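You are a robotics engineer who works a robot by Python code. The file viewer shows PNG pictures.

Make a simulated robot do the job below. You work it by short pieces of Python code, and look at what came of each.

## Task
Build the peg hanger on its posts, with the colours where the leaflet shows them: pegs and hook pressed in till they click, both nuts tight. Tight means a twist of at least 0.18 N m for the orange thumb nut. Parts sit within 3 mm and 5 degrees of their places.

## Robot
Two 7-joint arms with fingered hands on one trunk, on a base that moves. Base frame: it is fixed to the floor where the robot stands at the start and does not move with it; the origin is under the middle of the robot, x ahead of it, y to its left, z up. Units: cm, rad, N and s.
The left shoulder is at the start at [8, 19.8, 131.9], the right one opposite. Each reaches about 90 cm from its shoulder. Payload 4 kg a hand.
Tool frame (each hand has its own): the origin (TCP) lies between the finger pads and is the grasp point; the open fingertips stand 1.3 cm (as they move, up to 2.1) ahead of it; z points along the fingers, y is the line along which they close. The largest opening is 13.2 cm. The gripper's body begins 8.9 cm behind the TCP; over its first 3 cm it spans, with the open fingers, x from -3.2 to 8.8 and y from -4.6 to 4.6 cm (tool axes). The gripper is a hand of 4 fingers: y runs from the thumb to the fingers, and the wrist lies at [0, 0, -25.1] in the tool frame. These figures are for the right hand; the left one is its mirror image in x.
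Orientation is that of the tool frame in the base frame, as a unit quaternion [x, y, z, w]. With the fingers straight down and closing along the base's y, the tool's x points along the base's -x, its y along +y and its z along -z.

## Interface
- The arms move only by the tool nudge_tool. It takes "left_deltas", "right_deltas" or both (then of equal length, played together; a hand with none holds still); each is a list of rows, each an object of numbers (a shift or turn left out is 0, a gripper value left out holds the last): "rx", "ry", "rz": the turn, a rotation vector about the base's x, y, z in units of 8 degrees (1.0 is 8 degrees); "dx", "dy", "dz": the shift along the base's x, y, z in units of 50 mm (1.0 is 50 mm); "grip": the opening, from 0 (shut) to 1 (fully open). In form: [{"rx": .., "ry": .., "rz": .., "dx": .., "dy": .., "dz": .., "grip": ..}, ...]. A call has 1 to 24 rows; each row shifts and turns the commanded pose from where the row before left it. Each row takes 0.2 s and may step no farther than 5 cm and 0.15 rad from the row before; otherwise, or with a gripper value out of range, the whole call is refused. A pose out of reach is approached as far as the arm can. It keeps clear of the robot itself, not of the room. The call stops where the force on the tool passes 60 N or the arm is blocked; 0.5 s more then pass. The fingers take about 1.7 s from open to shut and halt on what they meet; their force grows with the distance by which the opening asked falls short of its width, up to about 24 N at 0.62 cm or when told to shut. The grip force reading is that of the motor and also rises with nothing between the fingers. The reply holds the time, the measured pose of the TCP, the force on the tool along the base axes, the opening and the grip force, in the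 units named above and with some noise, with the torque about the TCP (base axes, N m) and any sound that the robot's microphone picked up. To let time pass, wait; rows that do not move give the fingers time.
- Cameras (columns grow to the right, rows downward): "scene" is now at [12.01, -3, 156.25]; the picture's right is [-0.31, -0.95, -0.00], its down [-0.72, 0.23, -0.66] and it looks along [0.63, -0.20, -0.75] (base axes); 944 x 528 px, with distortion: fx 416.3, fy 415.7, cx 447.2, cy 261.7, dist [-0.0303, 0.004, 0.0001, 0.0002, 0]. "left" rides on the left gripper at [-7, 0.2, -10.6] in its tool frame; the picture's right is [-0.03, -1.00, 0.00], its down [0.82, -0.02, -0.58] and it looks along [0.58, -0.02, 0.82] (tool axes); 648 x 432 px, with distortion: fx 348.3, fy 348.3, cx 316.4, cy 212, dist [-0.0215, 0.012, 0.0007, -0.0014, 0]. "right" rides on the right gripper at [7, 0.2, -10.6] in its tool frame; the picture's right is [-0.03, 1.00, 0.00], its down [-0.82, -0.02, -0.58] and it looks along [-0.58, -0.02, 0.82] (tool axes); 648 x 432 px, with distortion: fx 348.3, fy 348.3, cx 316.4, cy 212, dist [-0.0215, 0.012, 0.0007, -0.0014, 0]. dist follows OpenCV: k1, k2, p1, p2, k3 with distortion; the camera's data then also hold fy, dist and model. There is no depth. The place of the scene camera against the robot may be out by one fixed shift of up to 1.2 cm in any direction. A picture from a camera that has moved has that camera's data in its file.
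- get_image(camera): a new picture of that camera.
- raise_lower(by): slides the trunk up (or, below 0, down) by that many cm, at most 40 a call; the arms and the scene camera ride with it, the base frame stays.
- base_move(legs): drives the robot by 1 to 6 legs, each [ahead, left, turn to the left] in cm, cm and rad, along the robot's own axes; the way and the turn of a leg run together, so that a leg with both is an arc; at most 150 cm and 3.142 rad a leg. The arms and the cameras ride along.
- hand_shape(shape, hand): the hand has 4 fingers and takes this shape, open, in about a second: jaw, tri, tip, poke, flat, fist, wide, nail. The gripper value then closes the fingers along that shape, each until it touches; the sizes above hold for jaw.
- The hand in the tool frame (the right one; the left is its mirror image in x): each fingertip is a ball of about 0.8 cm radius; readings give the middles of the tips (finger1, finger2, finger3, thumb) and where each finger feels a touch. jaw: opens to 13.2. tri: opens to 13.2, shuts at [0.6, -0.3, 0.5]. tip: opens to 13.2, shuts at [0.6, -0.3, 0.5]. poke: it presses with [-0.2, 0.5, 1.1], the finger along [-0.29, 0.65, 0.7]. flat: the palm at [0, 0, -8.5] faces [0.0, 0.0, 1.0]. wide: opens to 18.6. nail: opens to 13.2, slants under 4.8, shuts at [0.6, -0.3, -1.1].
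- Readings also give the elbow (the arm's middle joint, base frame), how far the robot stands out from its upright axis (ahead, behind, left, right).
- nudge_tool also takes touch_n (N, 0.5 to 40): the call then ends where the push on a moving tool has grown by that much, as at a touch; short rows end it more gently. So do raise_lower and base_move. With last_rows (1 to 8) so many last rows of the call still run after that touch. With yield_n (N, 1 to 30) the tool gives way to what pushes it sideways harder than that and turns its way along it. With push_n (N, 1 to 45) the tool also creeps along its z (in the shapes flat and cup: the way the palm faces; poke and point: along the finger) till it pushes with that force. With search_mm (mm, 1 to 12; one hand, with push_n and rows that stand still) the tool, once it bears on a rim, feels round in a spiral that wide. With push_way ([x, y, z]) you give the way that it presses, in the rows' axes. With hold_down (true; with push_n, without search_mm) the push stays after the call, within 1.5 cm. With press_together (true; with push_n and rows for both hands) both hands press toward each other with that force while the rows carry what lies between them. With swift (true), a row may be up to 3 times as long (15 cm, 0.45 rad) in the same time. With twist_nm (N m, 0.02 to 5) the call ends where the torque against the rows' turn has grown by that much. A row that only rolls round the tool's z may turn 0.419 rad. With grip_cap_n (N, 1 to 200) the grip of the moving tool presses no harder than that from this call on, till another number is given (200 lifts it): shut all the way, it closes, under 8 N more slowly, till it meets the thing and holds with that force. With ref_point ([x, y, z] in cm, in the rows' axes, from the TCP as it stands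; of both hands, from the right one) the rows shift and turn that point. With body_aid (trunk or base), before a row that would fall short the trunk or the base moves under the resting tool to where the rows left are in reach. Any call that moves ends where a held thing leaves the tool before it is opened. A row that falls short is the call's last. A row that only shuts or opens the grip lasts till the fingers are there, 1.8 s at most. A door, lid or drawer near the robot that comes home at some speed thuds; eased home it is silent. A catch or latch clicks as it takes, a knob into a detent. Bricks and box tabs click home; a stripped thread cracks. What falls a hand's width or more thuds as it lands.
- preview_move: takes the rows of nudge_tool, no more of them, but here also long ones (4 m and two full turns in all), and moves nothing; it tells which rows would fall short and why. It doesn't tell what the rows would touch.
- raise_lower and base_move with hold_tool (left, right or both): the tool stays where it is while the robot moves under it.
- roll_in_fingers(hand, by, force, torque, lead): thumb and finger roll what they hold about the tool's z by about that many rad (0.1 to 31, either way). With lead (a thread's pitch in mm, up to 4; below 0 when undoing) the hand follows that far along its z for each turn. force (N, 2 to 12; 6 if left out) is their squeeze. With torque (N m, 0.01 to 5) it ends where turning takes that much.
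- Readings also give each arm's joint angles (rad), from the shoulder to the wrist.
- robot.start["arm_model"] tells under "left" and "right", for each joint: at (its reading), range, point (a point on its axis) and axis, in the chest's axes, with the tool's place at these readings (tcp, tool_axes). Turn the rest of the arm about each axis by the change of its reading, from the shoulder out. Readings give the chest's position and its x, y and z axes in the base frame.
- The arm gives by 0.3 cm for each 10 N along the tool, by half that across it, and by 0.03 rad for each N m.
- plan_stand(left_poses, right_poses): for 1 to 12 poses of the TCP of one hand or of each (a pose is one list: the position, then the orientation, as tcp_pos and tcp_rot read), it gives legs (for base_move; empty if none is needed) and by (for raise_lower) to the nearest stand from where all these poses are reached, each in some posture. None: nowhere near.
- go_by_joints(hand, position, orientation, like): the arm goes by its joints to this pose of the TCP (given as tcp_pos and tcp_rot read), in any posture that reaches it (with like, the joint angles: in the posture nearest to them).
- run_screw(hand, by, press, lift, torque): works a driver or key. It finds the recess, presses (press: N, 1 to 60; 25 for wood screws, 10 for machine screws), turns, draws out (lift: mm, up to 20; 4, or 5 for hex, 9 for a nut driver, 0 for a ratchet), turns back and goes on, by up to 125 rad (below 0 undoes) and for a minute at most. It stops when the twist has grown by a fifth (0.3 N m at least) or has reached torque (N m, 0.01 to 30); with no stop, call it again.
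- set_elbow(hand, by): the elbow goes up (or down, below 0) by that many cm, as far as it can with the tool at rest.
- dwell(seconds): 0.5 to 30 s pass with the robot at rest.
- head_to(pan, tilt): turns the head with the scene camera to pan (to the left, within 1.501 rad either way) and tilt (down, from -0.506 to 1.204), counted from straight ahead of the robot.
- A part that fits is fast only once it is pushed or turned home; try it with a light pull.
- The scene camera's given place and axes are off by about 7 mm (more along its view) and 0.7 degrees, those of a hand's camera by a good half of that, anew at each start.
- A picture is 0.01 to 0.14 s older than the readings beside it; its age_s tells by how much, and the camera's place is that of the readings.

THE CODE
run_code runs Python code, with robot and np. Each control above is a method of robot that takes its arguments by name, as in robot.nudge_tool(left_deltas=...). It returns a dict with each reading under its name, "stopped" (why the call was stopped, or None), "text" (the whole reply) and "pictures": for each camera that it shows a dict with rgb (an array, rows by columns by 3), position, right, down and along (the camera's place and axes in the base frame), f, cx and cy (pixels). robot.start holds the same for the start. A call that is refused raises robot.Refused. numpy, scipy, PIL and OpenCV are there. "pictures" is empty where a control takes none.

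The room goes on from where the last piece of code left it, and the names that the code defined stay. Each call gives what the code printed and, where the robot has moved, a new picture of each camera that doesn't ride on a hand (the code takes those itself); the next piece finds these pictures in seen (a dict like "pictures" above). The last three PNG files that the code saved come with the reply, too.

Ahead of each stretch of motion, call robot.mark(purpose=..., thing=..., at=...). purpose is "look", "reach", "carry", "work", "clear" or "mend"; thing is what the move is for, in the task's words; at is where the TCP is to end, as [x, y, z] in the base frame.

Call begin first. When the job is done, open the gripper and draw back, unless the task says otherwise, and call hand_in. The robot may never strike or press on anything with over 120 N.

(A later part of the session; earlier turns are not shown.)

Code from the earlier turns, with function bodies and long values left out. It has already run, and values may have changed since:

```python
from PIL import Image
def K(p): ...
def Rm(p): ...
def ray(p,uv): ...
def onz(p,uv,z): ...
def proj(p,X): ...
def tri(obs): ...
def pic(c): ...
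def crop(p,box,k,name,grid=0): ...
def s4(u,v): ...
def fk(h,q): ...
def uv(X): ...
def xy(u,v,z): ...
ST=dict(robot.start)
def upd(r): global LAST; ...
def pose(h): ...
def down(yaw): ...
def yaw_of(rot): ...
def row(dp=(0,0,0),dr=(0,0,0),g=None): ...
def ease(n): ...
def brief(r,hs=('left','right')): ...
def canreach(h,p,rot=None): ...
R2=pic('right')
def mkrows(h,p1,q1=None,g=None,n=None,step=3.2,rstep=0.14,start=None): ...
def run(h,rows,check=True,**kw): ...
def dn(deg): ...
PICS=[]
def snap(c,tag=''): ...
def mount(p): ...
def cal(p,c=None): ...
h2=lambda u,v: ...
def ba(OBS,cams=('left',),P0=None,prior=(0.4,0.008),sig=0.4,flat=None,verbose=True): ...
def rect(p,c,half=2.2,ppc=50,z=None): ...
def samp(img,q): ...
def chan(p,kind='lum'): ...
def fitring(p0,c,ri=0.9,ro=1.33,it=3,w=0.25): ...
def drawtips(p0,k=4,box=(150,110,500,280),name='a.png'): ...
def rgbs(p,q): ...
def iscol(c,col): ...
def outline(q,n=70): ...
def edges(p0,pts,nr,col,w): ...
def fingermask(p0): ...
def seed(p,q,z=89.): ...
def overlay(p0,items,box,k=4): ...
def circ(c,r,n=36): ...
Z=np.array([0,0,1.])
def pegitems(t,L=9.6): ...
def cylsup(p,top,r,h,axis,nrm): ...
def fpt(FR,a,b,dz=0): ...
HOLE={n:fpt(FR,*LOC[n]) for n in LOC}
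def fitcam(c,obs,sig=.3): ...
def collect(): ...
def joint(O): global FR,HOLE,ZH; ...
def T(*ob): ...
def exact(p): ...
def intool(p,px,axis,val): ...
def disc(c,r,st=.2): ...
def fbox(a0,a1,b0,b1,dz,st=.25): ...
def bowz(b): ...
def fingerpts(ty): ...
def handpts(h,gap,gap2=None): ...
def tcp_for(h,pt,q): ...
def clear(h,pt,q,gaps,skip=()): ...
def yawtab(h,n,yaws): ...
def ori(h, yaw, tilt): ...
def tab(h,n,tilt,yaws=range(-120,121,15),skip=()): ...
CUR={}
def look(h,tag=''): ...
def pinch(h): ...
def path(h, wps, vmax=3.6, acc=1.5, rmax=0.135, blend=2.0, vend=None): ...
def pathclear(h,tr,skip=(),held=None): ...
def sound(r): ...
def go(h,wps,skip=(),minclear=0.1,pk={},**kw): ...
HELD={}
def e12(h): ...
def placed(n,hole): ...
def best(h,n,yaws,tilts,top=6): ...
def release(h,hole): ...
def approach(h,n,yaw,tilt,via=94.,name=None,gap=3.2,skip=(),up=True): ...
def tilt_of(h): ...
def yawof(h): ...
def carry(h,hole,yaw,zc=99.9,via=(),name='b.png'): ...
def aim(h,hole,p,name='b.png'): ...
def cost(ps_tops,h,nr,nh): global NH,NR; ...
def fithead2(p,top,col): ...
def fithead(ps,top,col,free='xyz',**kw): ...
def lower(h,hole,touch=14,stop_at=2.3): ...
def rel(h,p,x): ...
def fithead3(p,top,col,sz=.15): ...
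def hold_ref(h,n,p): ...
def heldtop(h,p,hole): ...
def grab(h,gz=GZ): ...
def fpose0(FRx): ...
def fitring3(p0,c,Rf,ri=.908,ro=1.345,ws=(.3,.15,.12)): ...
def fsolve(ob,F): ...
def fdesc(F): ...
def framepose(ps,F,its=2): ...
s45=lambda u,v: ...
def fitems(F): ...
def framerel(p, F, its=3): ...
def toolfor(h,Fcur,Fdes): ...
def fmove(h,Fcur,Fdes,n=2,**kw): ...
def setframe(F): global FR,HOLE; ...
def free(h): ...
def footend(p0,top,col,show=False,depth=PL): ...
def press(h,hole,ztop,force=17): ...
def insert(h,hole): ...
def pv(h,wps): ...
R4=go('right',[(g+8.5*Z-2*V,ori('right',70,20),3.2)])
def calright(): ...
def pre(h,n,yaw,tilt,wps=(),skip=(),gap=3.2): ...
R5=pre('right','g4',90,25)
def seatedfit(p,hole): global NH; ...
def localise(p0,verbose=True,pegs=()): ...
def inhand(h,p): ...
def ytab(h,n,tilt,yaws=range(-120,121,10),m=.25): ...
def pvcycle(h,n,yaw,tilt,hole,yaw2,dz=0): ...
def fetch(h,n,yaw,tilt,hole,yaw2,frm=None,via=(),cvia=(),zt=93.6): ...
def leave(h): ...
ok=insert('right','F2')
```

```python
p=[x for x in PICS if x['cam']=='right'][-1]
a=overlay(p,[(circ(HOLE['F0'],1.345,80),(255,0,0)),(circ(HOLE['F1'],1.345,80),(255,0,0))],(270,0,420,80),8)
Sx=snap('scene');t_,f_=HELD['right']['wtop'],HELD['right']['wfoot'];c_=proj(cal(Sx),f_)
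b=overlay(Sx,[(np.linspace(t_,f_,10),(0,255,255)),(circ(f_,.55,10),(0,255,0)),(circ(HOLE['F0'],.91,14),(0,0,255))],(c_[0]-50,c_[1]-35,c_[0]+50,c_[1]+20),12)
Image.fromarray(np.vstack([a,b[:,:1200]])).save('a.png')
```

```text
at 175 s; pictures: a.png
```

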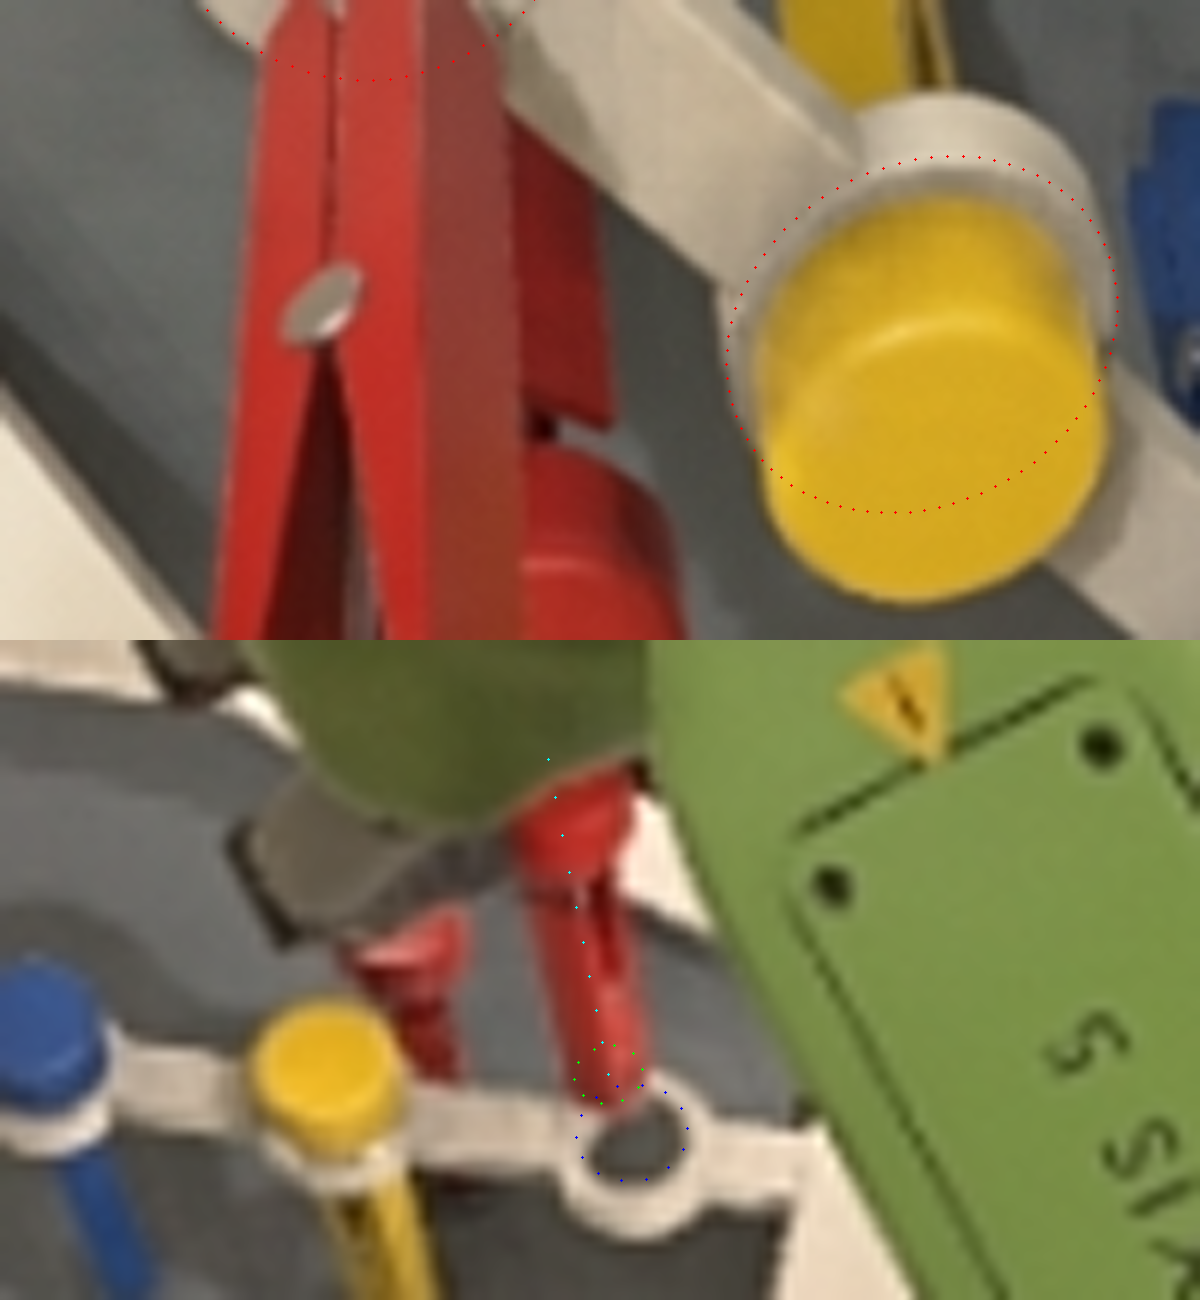

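```python
e1,e2=e12('right');HELD['right']['wtop']=HELD['right']['wtop']-.1*e1;HELD['right']['wfoot']=HELD['right']['wfoot']-.1*e1
ok=insert('right','F0');print(ok)
for t_ in (12,15,20): ytab('left','r1',t_,range(-40,41,5))
HOOKP=[x for x in PICS if x['cam']=='right']
```

```text
no landmarks
lower 177.9 None [0.1, -0.4, 5.4] None
  top-hole e1,e2,z [-0.24  0.    3.73] top-pinch [ 0.25 -0.09  0.61] ([29], 24.9)
 over [-0.07 -0.04  4.97] gap 0.0 None [-0.2, -0.1, -0.9]
 press 184.3 HEARD snap | stopped in row 7 (right hand): the force [1.6, -0.2, 1.7] [0.14 0.05 2.2 ] [[1.82, 0.41, 0.42], [1.81, -0.41, 0.41]] gf 24.3
True
r1 12 -40:0.6fr -35:0.7fr -30:0.8fr -25:1.0fr -20:1.2fr -15:1.4fr -10:1.7fr -5:1.7fr 0:1.4fr 5:1.2fr 10:0.9fr 15:0.8fr 20:0.7fr 25:0.6fr 30:0.7fr 35:0.6fr 40:0.6fr
r1 15 -40:0.6fr -35:0.7fr -30:0.8fr -25:0.9fr -20:1.1fr -15:1.4fr -10:1.6fr -5:1.6fr 0:1.4fr 5:1.1fr 10:0.9fr 15:0.7fr 20:0.6fr 25:0.6fr 30:0.6fr 35:0.5fr 40:0.6fr
r1 20 -40:0.5fr -35:0.6fr -30:0.7fr -25:0.8fr -20:1.0fr -15:1.2fr -10:1.5fr -5:1.5fr 0:1.2fr 5:1.0fr 10:0.8fr 15:0.6fr 20:0.6fr 25:0.6fr 30:0.5fr 35:0.5fr 40:0.5fr
at 184 s; pictures: scene, a.png
```

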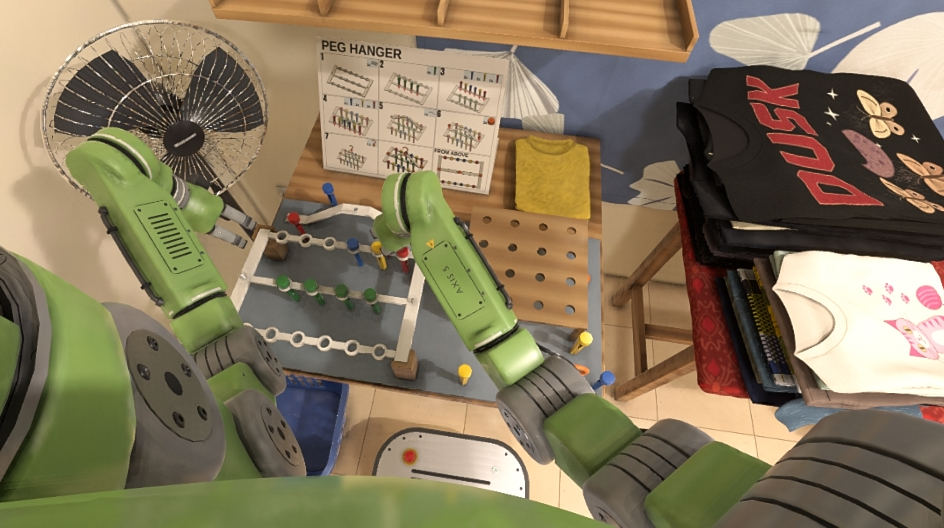

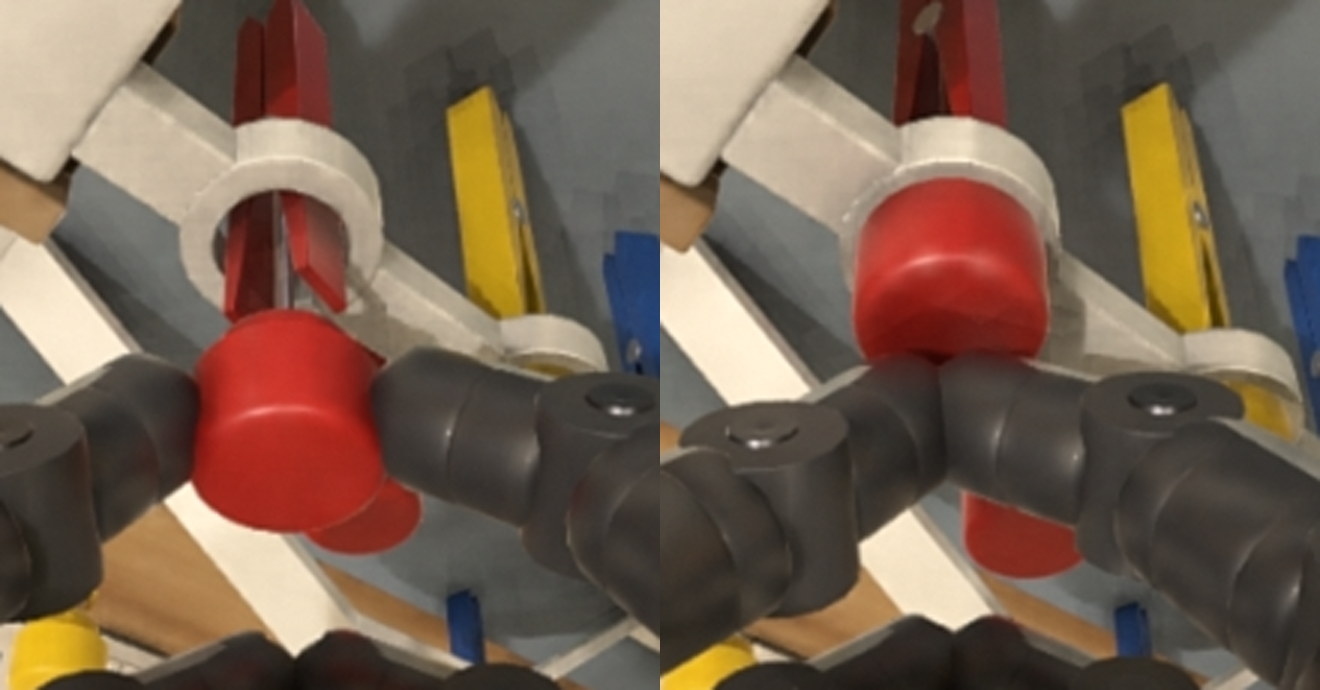

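```python
robot.mark(purpose='clear',thing='red peg',at=list(xy(80,-20,96)))
w=leave('right');p0=pinch('right')
R6=go('right',[w,(np.r_[p0[:2],95.],),(xy(79,-21,95.5),ori('right',88,20))],skip=('inF0',));crop(R6,(0,0,648,432),2,'c.png')
look('left')
print(fetch('left','r1',-8,15,'F5',-15))
```

```text
go right 16 rows; clear (1.45, 'frame') t 188.0 stop None pinch [ 78.86 -21.27  95.4 ] err [-0.14 -0.27 -0.1 ] F [1.2, 0.4, 1.0] gap 3.13 []
go left 7 rows; clear (1.63, 'r1') t 189.9 stop None pinch [94.88 45.16 90.74] err [-0.1   0.    0.09] F [0.4, 0.3, -0.4] gap 3.25 []
  no landmarks
  fit ([59], 52.4)
 peg seen [95.11 45.31 88.69] vs [0.13 0.15 0.09] clear (1.74, 'frame')
grab None gap 1.73 gf 17.3 F [-0.5, -0.2, 0.1] [[-1.81, 1.11, 0.53], None, None, [-1.8, -1.07, 0.47]] top-pinch [0.12 0.04 0.68] ([38], 34.7)
go left 8 rows; clear (1.88, 'frame') t 194.4 stop None pinch [90.12 45.91 98.48] err [-0.09 -0.08  0.01] F [0.8, 0.4, 0.0] gap 1.68 ['left_touch: [[-1.82, 1.06, 0.52], -, -, [-1.79, -1.14, 0.49]]']
  loc ['f2', 'F3', 'F4', 'F5'] [ 0.16 -0.01  0.09] sd [0.01 0.02 0.04] res 1.45
 inhand top-pinch [0.13 0.06 0.63] foot-top [-0.03 -0.03] ([41], 35.1) wid 1.34 
 top-hole [ 0.22 -0.01 10.58] foot-hole [ 0.19 -0.04  1.38]
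True
at 194 s; pictures: scene, c.png, a.png, b.png
```

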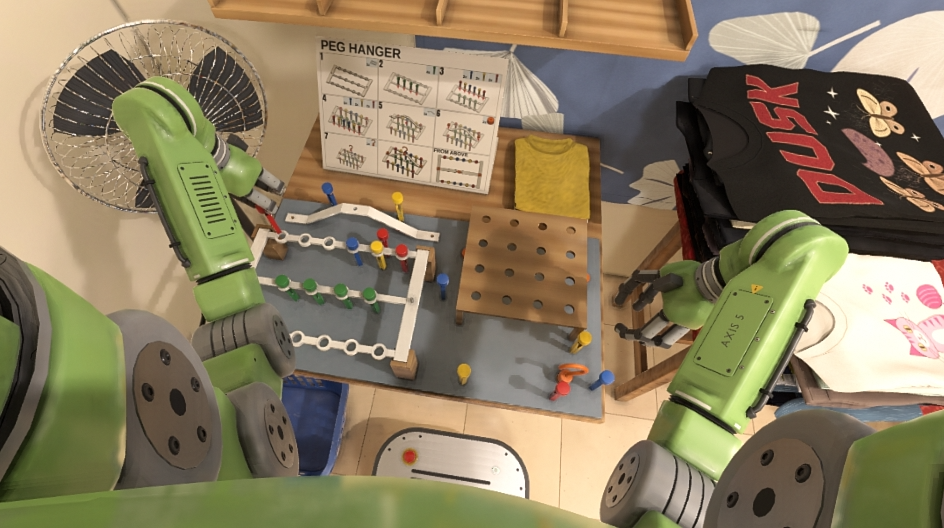

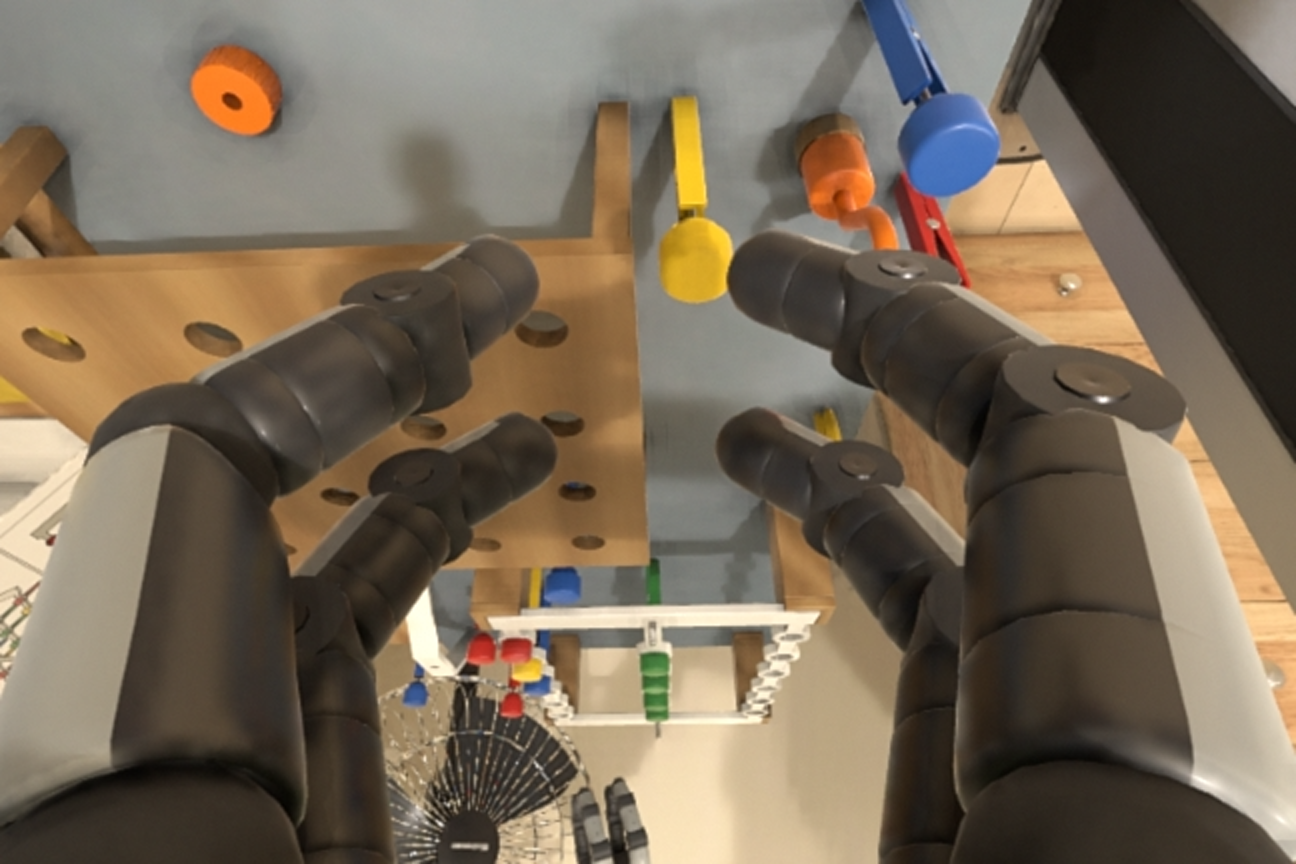

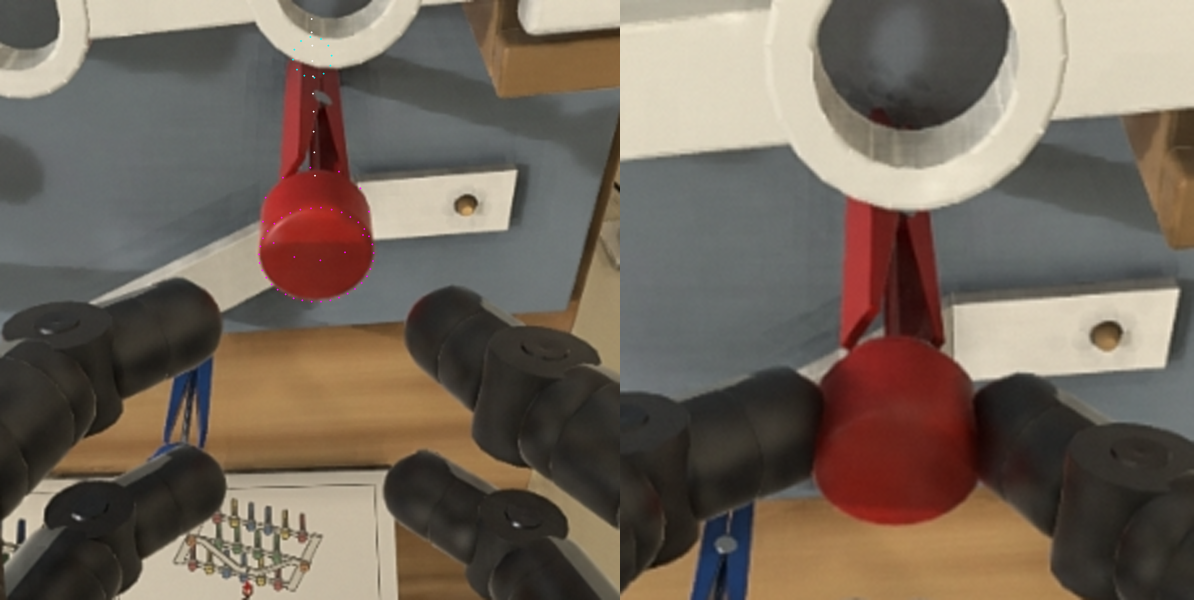

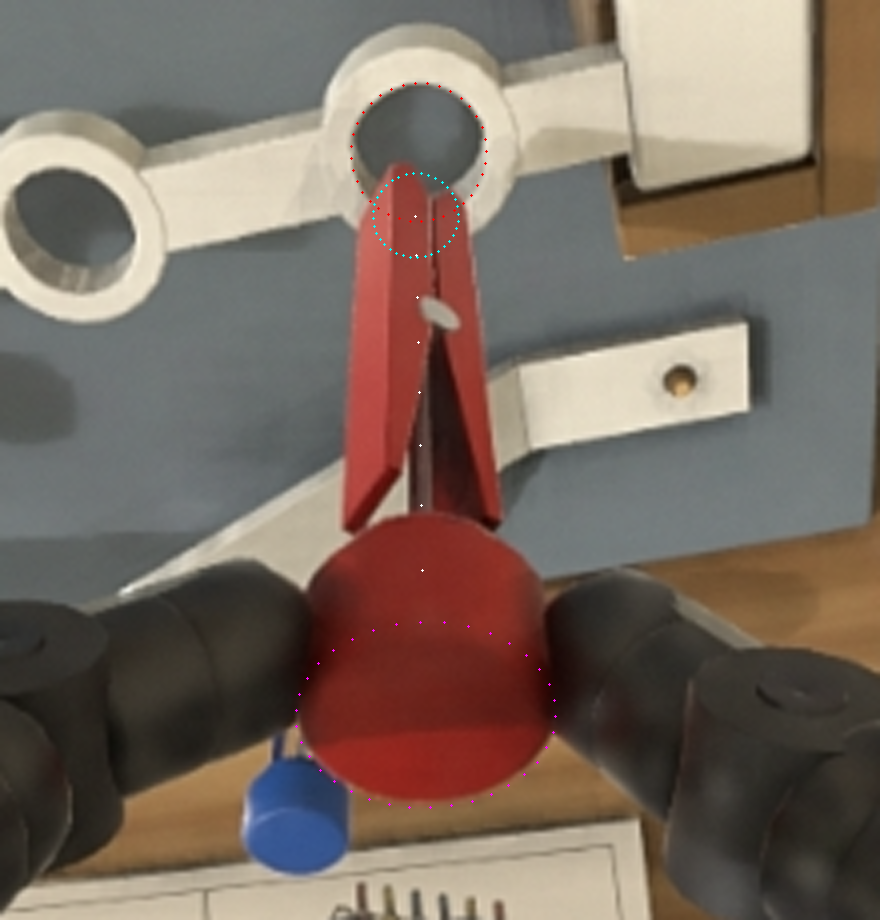

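```python
ok=insert('left','F5');print(ok);Image.open('a.png').save('c.png')
if ok:
    pvcycle('left','b1',0,16,'F3',-10)
    print(fetch('left','b1',0,16,'F3',-10,frm='F5'))
```

```text
loc ['F3', 'F4', 'F5'] [ 0.04  0.02 -0.02] sd [0.01 0.01 0.02] res 0.37
lower 197.8 None [-0.3, 0.4, 5.7] None
  top-hole e1,e2,z [-0.07 -0.06  3.7 ] top-pinch [0.16 0.07 0.74] ([39], 34.0)
 over [-0.26  0.04  4.71] gap 0.0 None [-0.7, -0.6, 0.4]
 press 204.4 HEARD snap | stopped in row 7 (left hand): the force  [0.4, 0.0, 3.8] [0.07 0.05 2.19] [[-1.81, 0.34, 0.49], [-1.93, -0.55, 0.47]] gf 24.0
True
b1 F3 0 every row is in reach
go left 9 rows; clear (1.29, 'frame') t 206.7 stop None pinch [103.55  40.31  90.61] err [-0.03  0.05 -0.04] F [0.8, 0.8, -0.6] gap 3.13 []
  no landmarks
  fit ([64], 51.2)
 peg seen [103.6   40.43  88.38] vs [ 0.02  0.17 -0.22] clear (2.33, 'bow')
grab None gap 1.69 gf 14.1 F [-0.3, -0.4, 0.3] [[-1.77, 1.2, 0.43], None, None, [-1.82, -1.13, 0.47]] top-pinch [0.15 0.01 0.79] ([44], 35.6)
go left 11 rows; clear (2.24, 'bow') t 211.7 stop None pinch [89.95 35.85 98.65] err [-0.1  -0.14  0.18] F [0.5, -0.2, 0.3] gap 1.52 ['left_touch: [[-1.73, 1.12, 0.46], -, -, [-1.84, -1.12, 0.57]]']
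  loc ['f0', 'f1', 'f2', 'F3', 'F4'] [0.15 0.03 0.13] sd [0.02 0.01 0.04] res 1.56
 inhand top-pinch [0.15 0.06 0.73] foot-top [ 0.06 -0.2 ] ([43], 35.3) wid 1.36 
 top-hole [ 0.23 -0.04 10.88] foot-hole [ 0.3  -0.24  1.68]
True
at 212 s; pictures: scene, c.png, a.png, b.png
```

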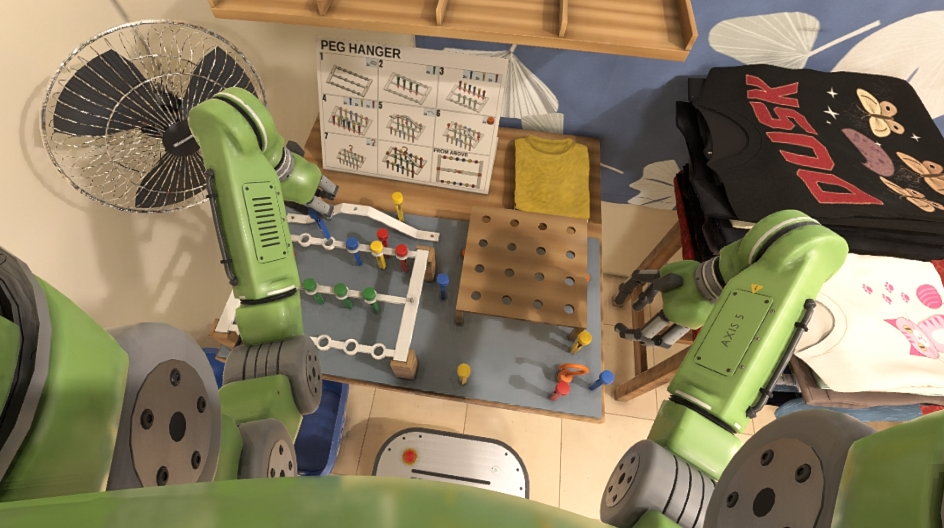

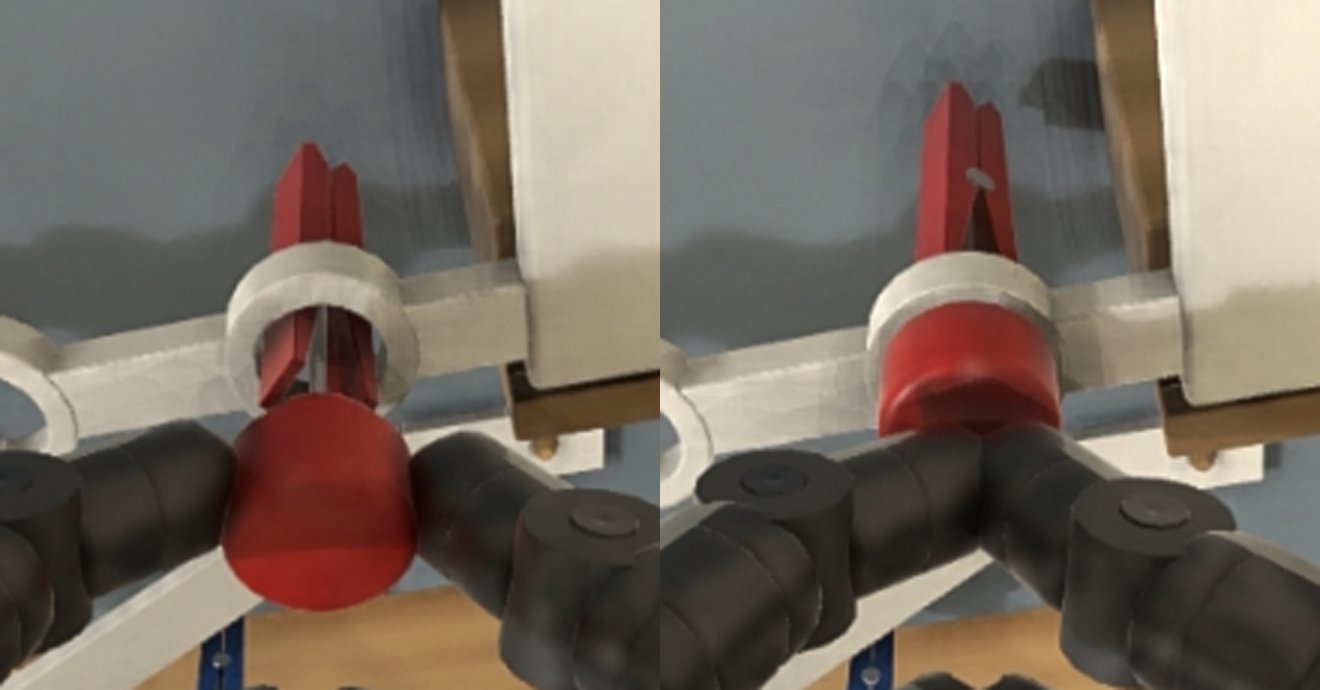

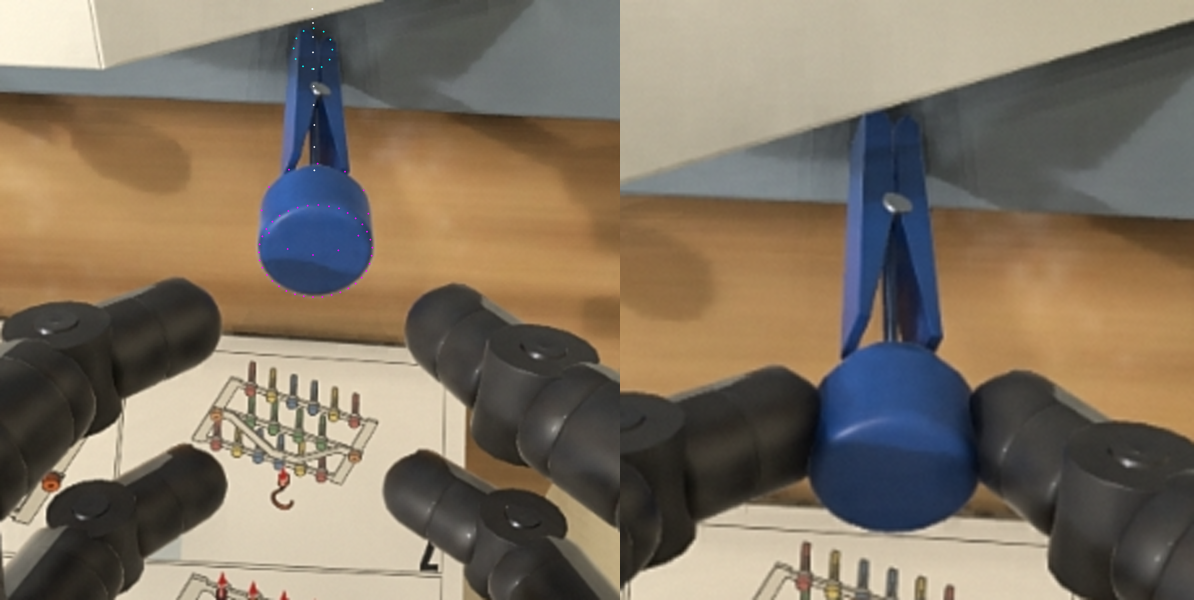

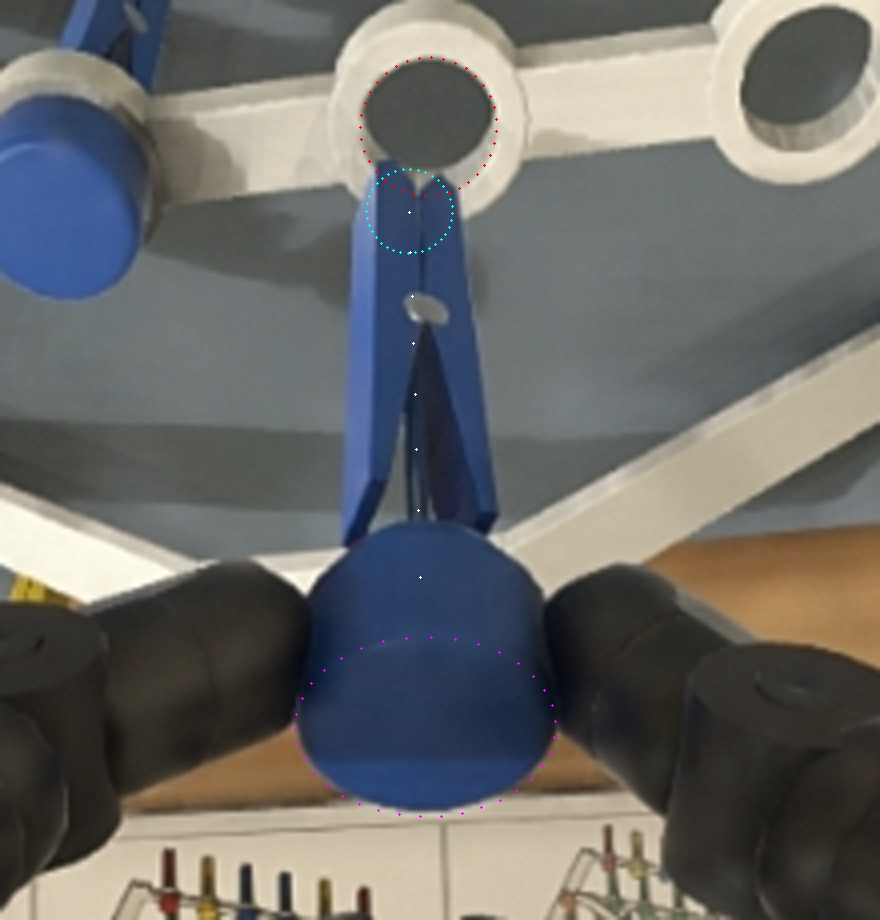

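```python
ok=insert('left','F3');print(ok);Image.open('a.png').save('c.png')
if ok:
    pvcycle('left','y1',-10,16,'F4',-10)
    print(fetch('left','y1',-10,16,'F4',-10,frm='F3'))
```

```text
loc ['f1', 'F3', 'F4'] [ 0.1  -0.04  0.07] sd [0.03 0.01 0.03] res 1.34
lower 215.2 None [1.1, 0.6, 6.0] None
  top-hole e1,e2,z [-0.06 -0.11  3.55] top-pinch [0.17 0.02 0.87] ([42], 36.6)
 over [-0.02  0.14  4.83] gap 0.0 None [0.6, -0.7, 0.8]
 press 221.6 HEARD snap | stopped in row 7 (left hand): the force  [1.5, 0.3, 2.4] [0.05 0.07 2.09] [[-1.79, 0.59, 0.43], [-1.9, -0.4, 0.4]] gf 24.0
True
y1 F4 0 every row is in reach
go left 9 rows; clear (1.22, 'inF2') t 224.5 stop None pinch [102.77  24.6   90.71] err [-0.07 -0.04  0.06] F [-0.1, 0.1, 0.2] gap 3.18 []
  no landmarks
  fit ([56], 39.7)
 peg seen [103.04  24.7   88.78] vs [0.2  0.06 0.18] clear (2.91, 'bow')
grab None gap 1.72 gf 14.9 F [-0.7, -0.8, -0.3] [[-1.7, 1.08, 0.55], None, None, [-1.83, -1.12, 0.53]] top-pinch [0.14 0.04 0.51] ([37], 31.2)
go left 12 rows; clear (3.09, 'bow') t 229.6 stop None pinch [90.25 41.23 98.45] err [ 0.12  0.24 -0.02] F [0.3, -0.9, 0.4] gap 1.55 ['left_touch: [[-1.72, 1.16, 0.48], -, -, [-1.82, -1.02, 0.53]]']
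  loc ['f1', 'f2', 'f3', 'F4', 'f5'] [0.02 0.01 0.15] sd [0.02 0.02 0.04] res 1.34
 inhand top-pinch [0.13 0.03 0.51] foot-top [ 0.06 -0.12] ([39], 31.0) wid 1.32 
 top-hole [ 0.23  0.3  10.49] foot-hole [0.29 0.19 1.29]
True
at 230 s; pictures: scene, c.png, a.png, b.png
```

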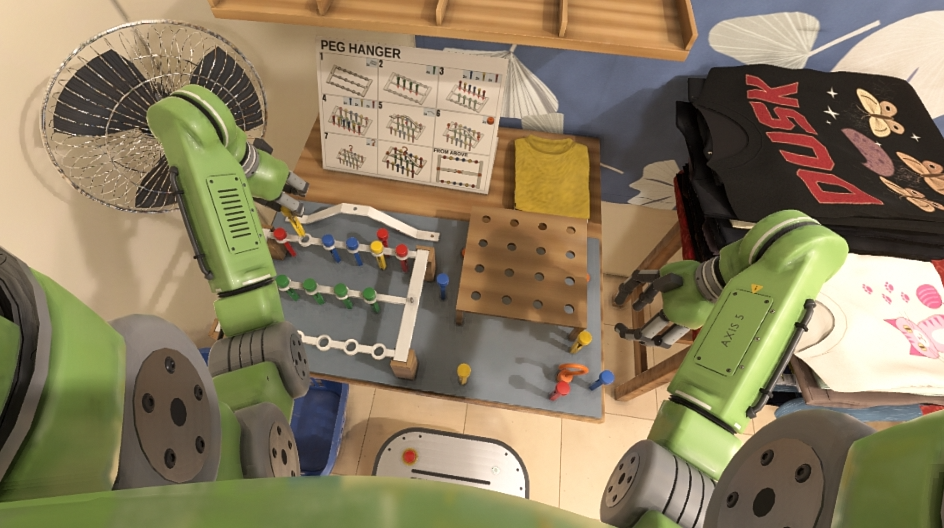

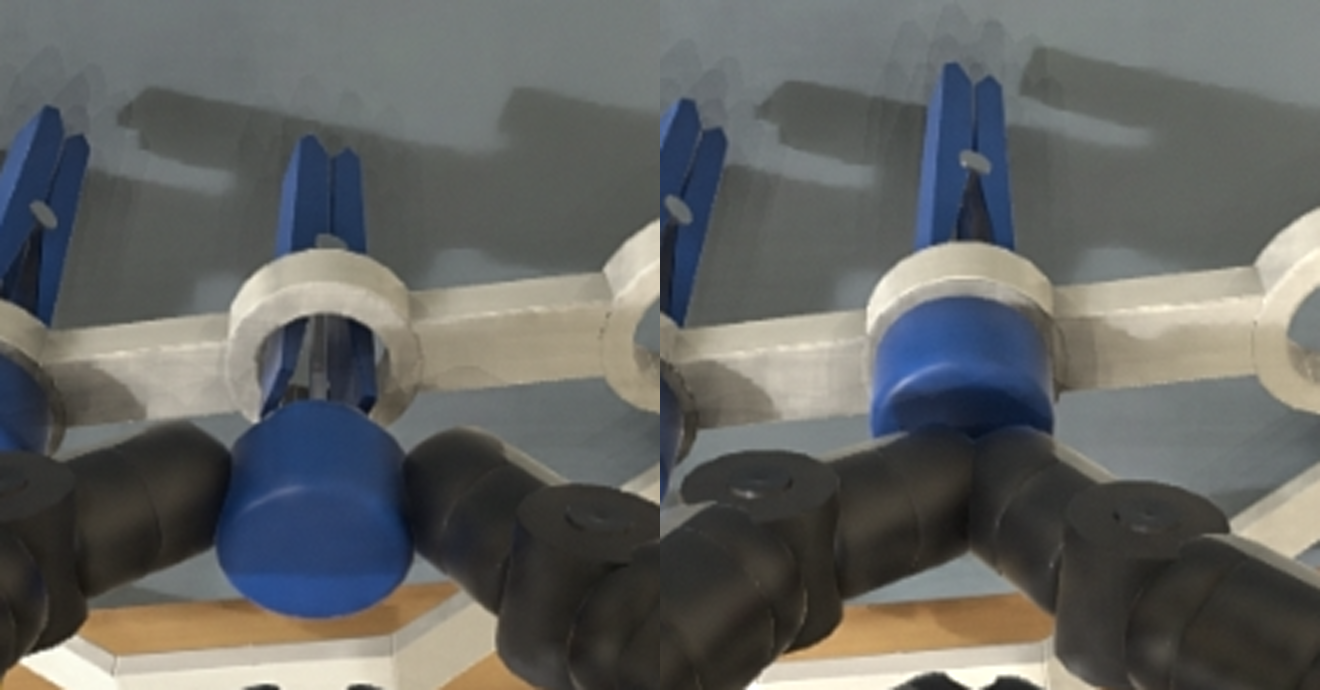

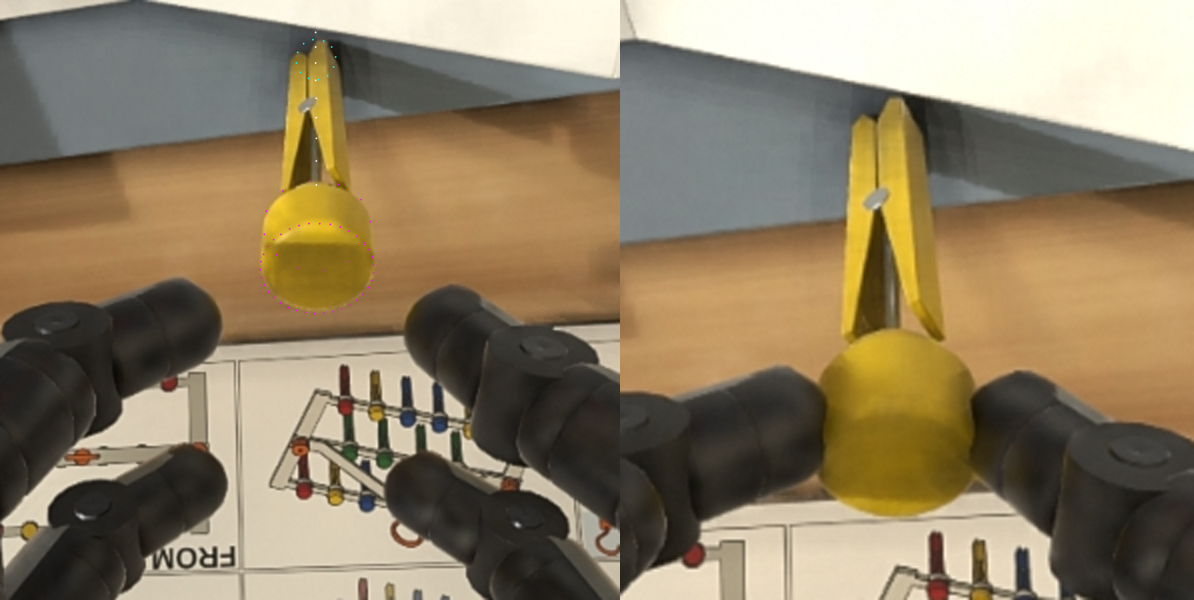

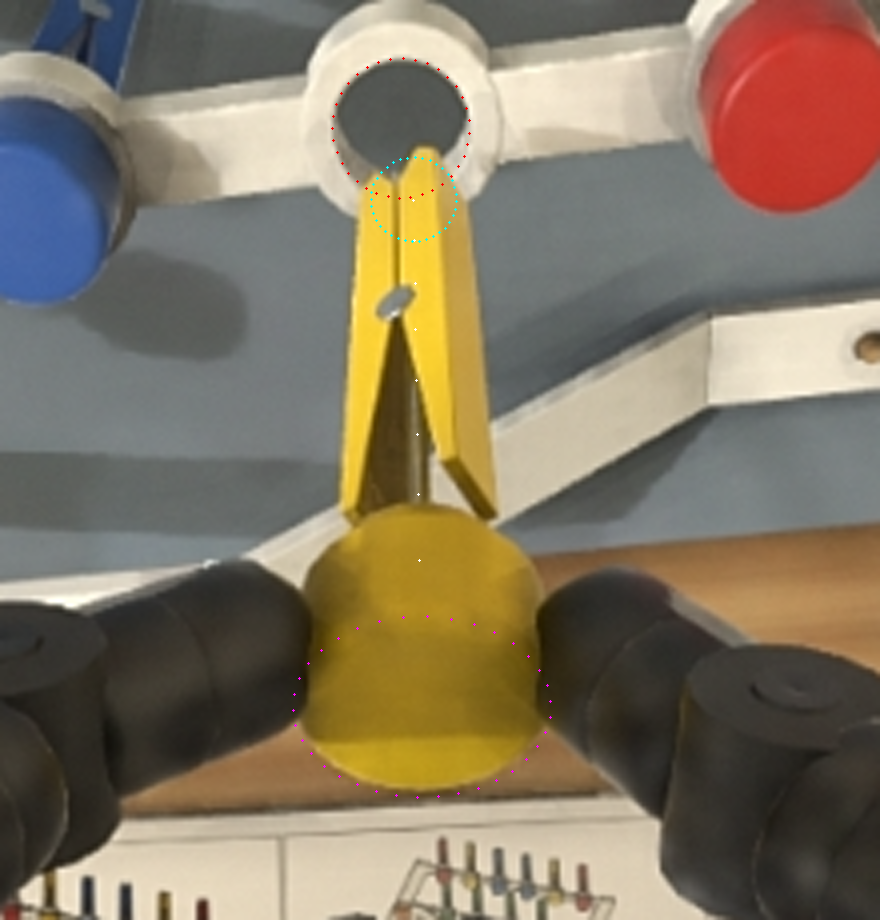

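```python
ok=insert('left','F4');print(ok)
for t_ in (10,15): ytab('left','r2',t_,range(-30,31,5))
for t_ in (22,25): ytab('left','b2',t_,range(-110,-50,5))
ytab('left','y3',15,range(-90,91,15))
for dz in (0,5.8):
    for a in (('r2',0,12,'N5',-20),('r2',0,12,'N5',-50),('b2',-80,24,'N3',-80),('b2',-80,24,'N3',-50),('y3',-60,15,'N4',-60),('y3',-30,15,'N4',-30)): print(a,end=' ');pvcycle('left',*a,dz)
```

```text
loc ['f2', 'F4', 'f5'] [ 0.08 -0.05  0.1 ] sd [0.02 0.01 0.03] res 1.84
lower 233.0 None [0.3, -0.3, 6.2] None
  top-hole e1,e2,z [0.21 0.02 3.54] top-pinch [0.22 0.03 0.52] ([40], 34.3)
 over [-0.19 -0.07  4.76] gap 0.0 None [-0.4, 0.5, 0.1]
 press 239.5 HEARD snap | stopped in row 7 (left hand): the force  [0.3, -0.7, 2.4] [-0.12  0.04  2.25] [[-1.85, 0.36, 0.47], [-1.93, -0.5, 0.42]] gf 23.8
True
r2 10 -20:0.3in -15:0.5in -10:0.7in -5:1.0in 0:1.3in 5:1.0in 10:0.7in 15:0.5in 20:0.3in
r2 15 -15:0.3in -10:0.6in -5:0.8in 0:1.1in 5:0.8in 10:0.6in 15:0.4in
b2 22 -110:0.5ra -105:0.5ra -100:0.5ra -95:0.5ra -90:0.5ra -85:0.5ra -80:0.5ra -75:0.5ra -70:0.5ra -65:0.5ra -60:0.4fr -55:0.3fr
b2 25 -110:0.6ra -105:0.6ra -100:0.6ra -95:0.6ra -90:0.6ra -85:0.6ra -80:0.6ra -75:0.6ra -70:0.6fr -65:0.6fr -60:0.4fr
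y3 15 -90:6.3ra -75:5.9ra -60:5.6ra -45:5.2fr -30:4.7fr -15:4.4fr 0:4.4fr 15:4.1fr 30:3.7fr 45:3.8fr 60:4.1fr 75:4.4fr 90:4.9fr
('r2', 0, 12, 'N5', -20) r2 N5 0 left hand would fall short: row 5 (row 5: the arm would meet the robot's body; short by 6.6 cm and 0.07 rad; another posture of the arm reaches the last pose; with body_aid the robot looks for a place from which the rows are in reach)
('r2', 0, 12, 'N5', -50) r2 N5 0 left hand would fall short: row 5, 6 (row 5: the arm would meet the robot's body; short by 8.6 cm and 0.244 rad; another posture of the arm reaches the last pose; with body_aid the robot looks for a place from which the rows are in reach)
('b2', -80, 24, 'N3', -80) b2 N3 0 left hand would fall short: row 5, 6 (row 5: the arm would meet the robot's body; short by 17.9 cm and 0.0 rad; the last pose is in reach with the trunk moved by 5.0 cm; with body_aid the robot looks for a place from which the rows are in reach)
('b2', -80, 24, 'N3', -50) b2 N3 0 left hand would fall short: row 5, 6 (row 5: the arm would meet the robot's body; short by 13.9 cm and 0.262 rad; another posture of the arm reaches the last pose; with body_aid the robot looks for a place from which the rows are in reach)
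('y3', -60, 15, 'N4', -60) y3 N4 0 left hand would fall short: row 5, 6 (row 5: the arm would meet the robot's body; short by 18.2 cm and 0.0 rad; another posture of the arm reaches the last pose; with body_aid the robot looks for a place from which the rows are in reach)
('y3', -30, 15, 'N4', -30) y3 N4 0 left hand would fall short: row 5, 6 (row 5: the arm would meet the robot's body; short by 16.4 cm and 0.0 rad; another posture of the arm reaches the last pose; with body_aid the robot looks for a place from which the rows are in reach)
('r2', 0, 12, 'N5', -20) r2 N5 5.8 every row is in reach
('r2', 0, 12, 'N5', -50) r2 N5 5.8 every row is in reach
('b2', -80, 24, 'N3', -80) b2 N3 5.8 left hand would fall short: row 5, 6 (row 5: the arm would meet the robot's body; short by 8.7 cm and 0.0 rad; another posture of the arm reaches the last pose; with body_aid the robot looks for a place from which the rows are in reach)
('b2', -80, 24, 'N3', -50) b2 N3 5.8 every row is in reach
('y3', -60, 15, 'N4', -60) y3 N4 5.8 left hand would fall short: row 5 (row 5: the arm would meet the robot's body; short by 9.2 cm and 0.0 rad; another posture of the arm reaches the last pose; with body_aid the robot looks for a place from which the rows are in reach)
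('y3', -30, 15, 'N4', -30) y3 N4 5.8 left hand would fall short: row 5, 6 (row 5: the arm would meet the robot's body; short by 16.3 cm and 0.0 rad; another posture of the arm reaches the last pose; with body_aid the robot looks for a place from which the rows are in reach)
at 240 s; pictures: scene, a.png
```

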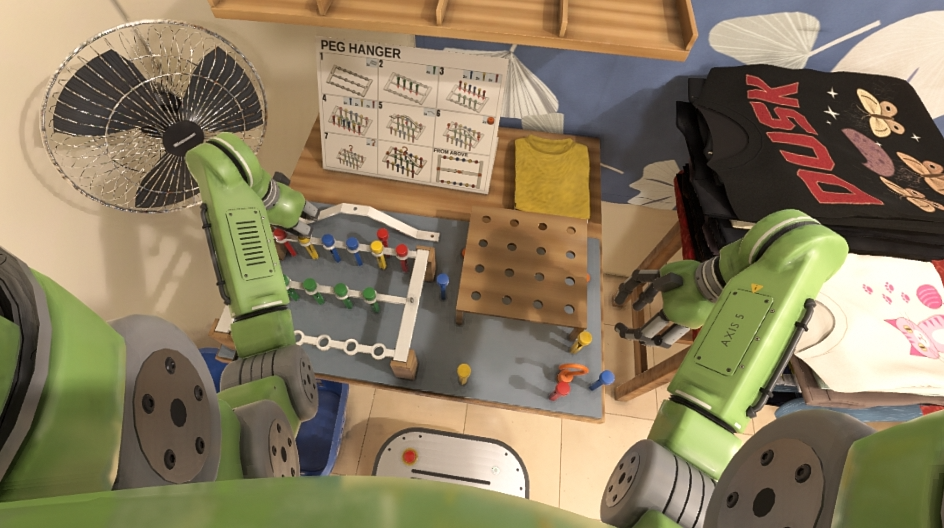

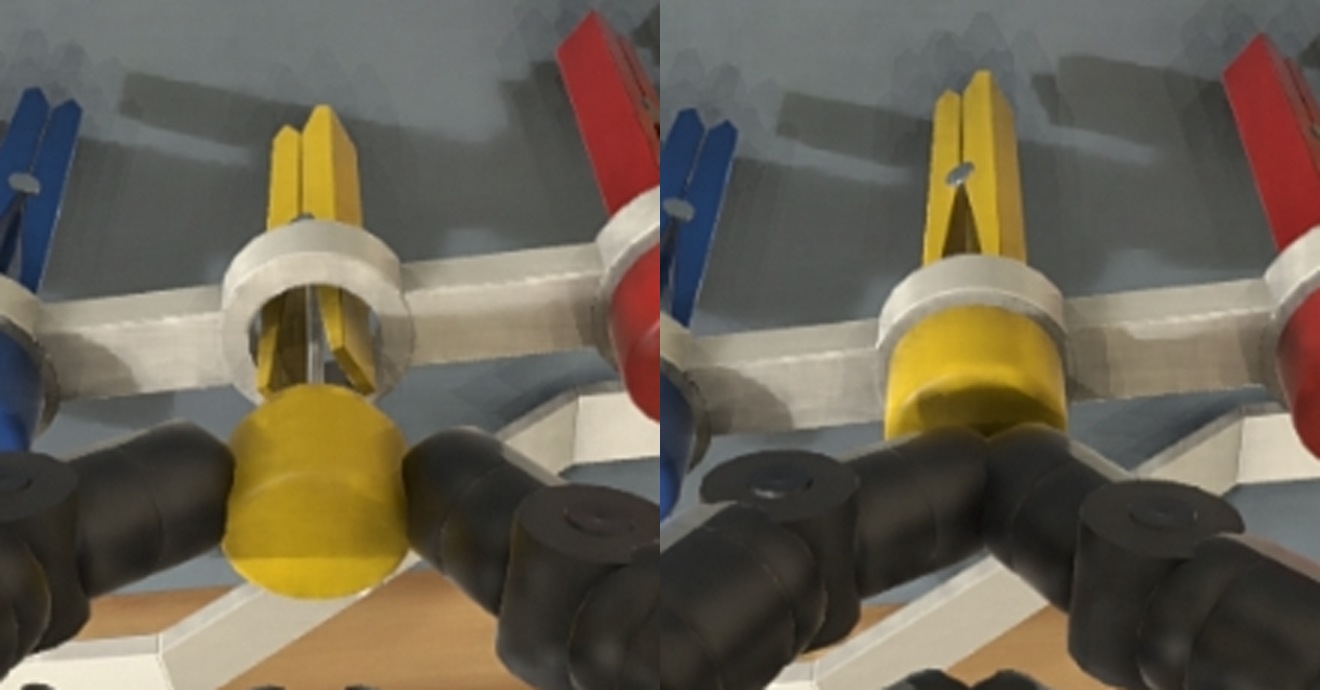

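```python
Sn=snap('scene')
Image.fromarray(np.hstack([crop(R4,(480,0,620,100),5,None,10),crop(R6,(380,40,520,140),5,None,10)])).save('a.png')
Image.fromarray(np.hstack([crop(R5,(450,0,648,140),4,None,10),crop(Sn,(545,350,605,406),10,None,10)])).save('b.png')
Image.fromarray(np.hstack([crop(R6,(85,10,155,80),7,None,10),crop(R4,(155,5,225,75),7,None,10),crop(R2,(360,140,430,210),7,None,10)])).save('c.png')
```

```text
at 240 s; pictures: a.png, b.png, c.png
```

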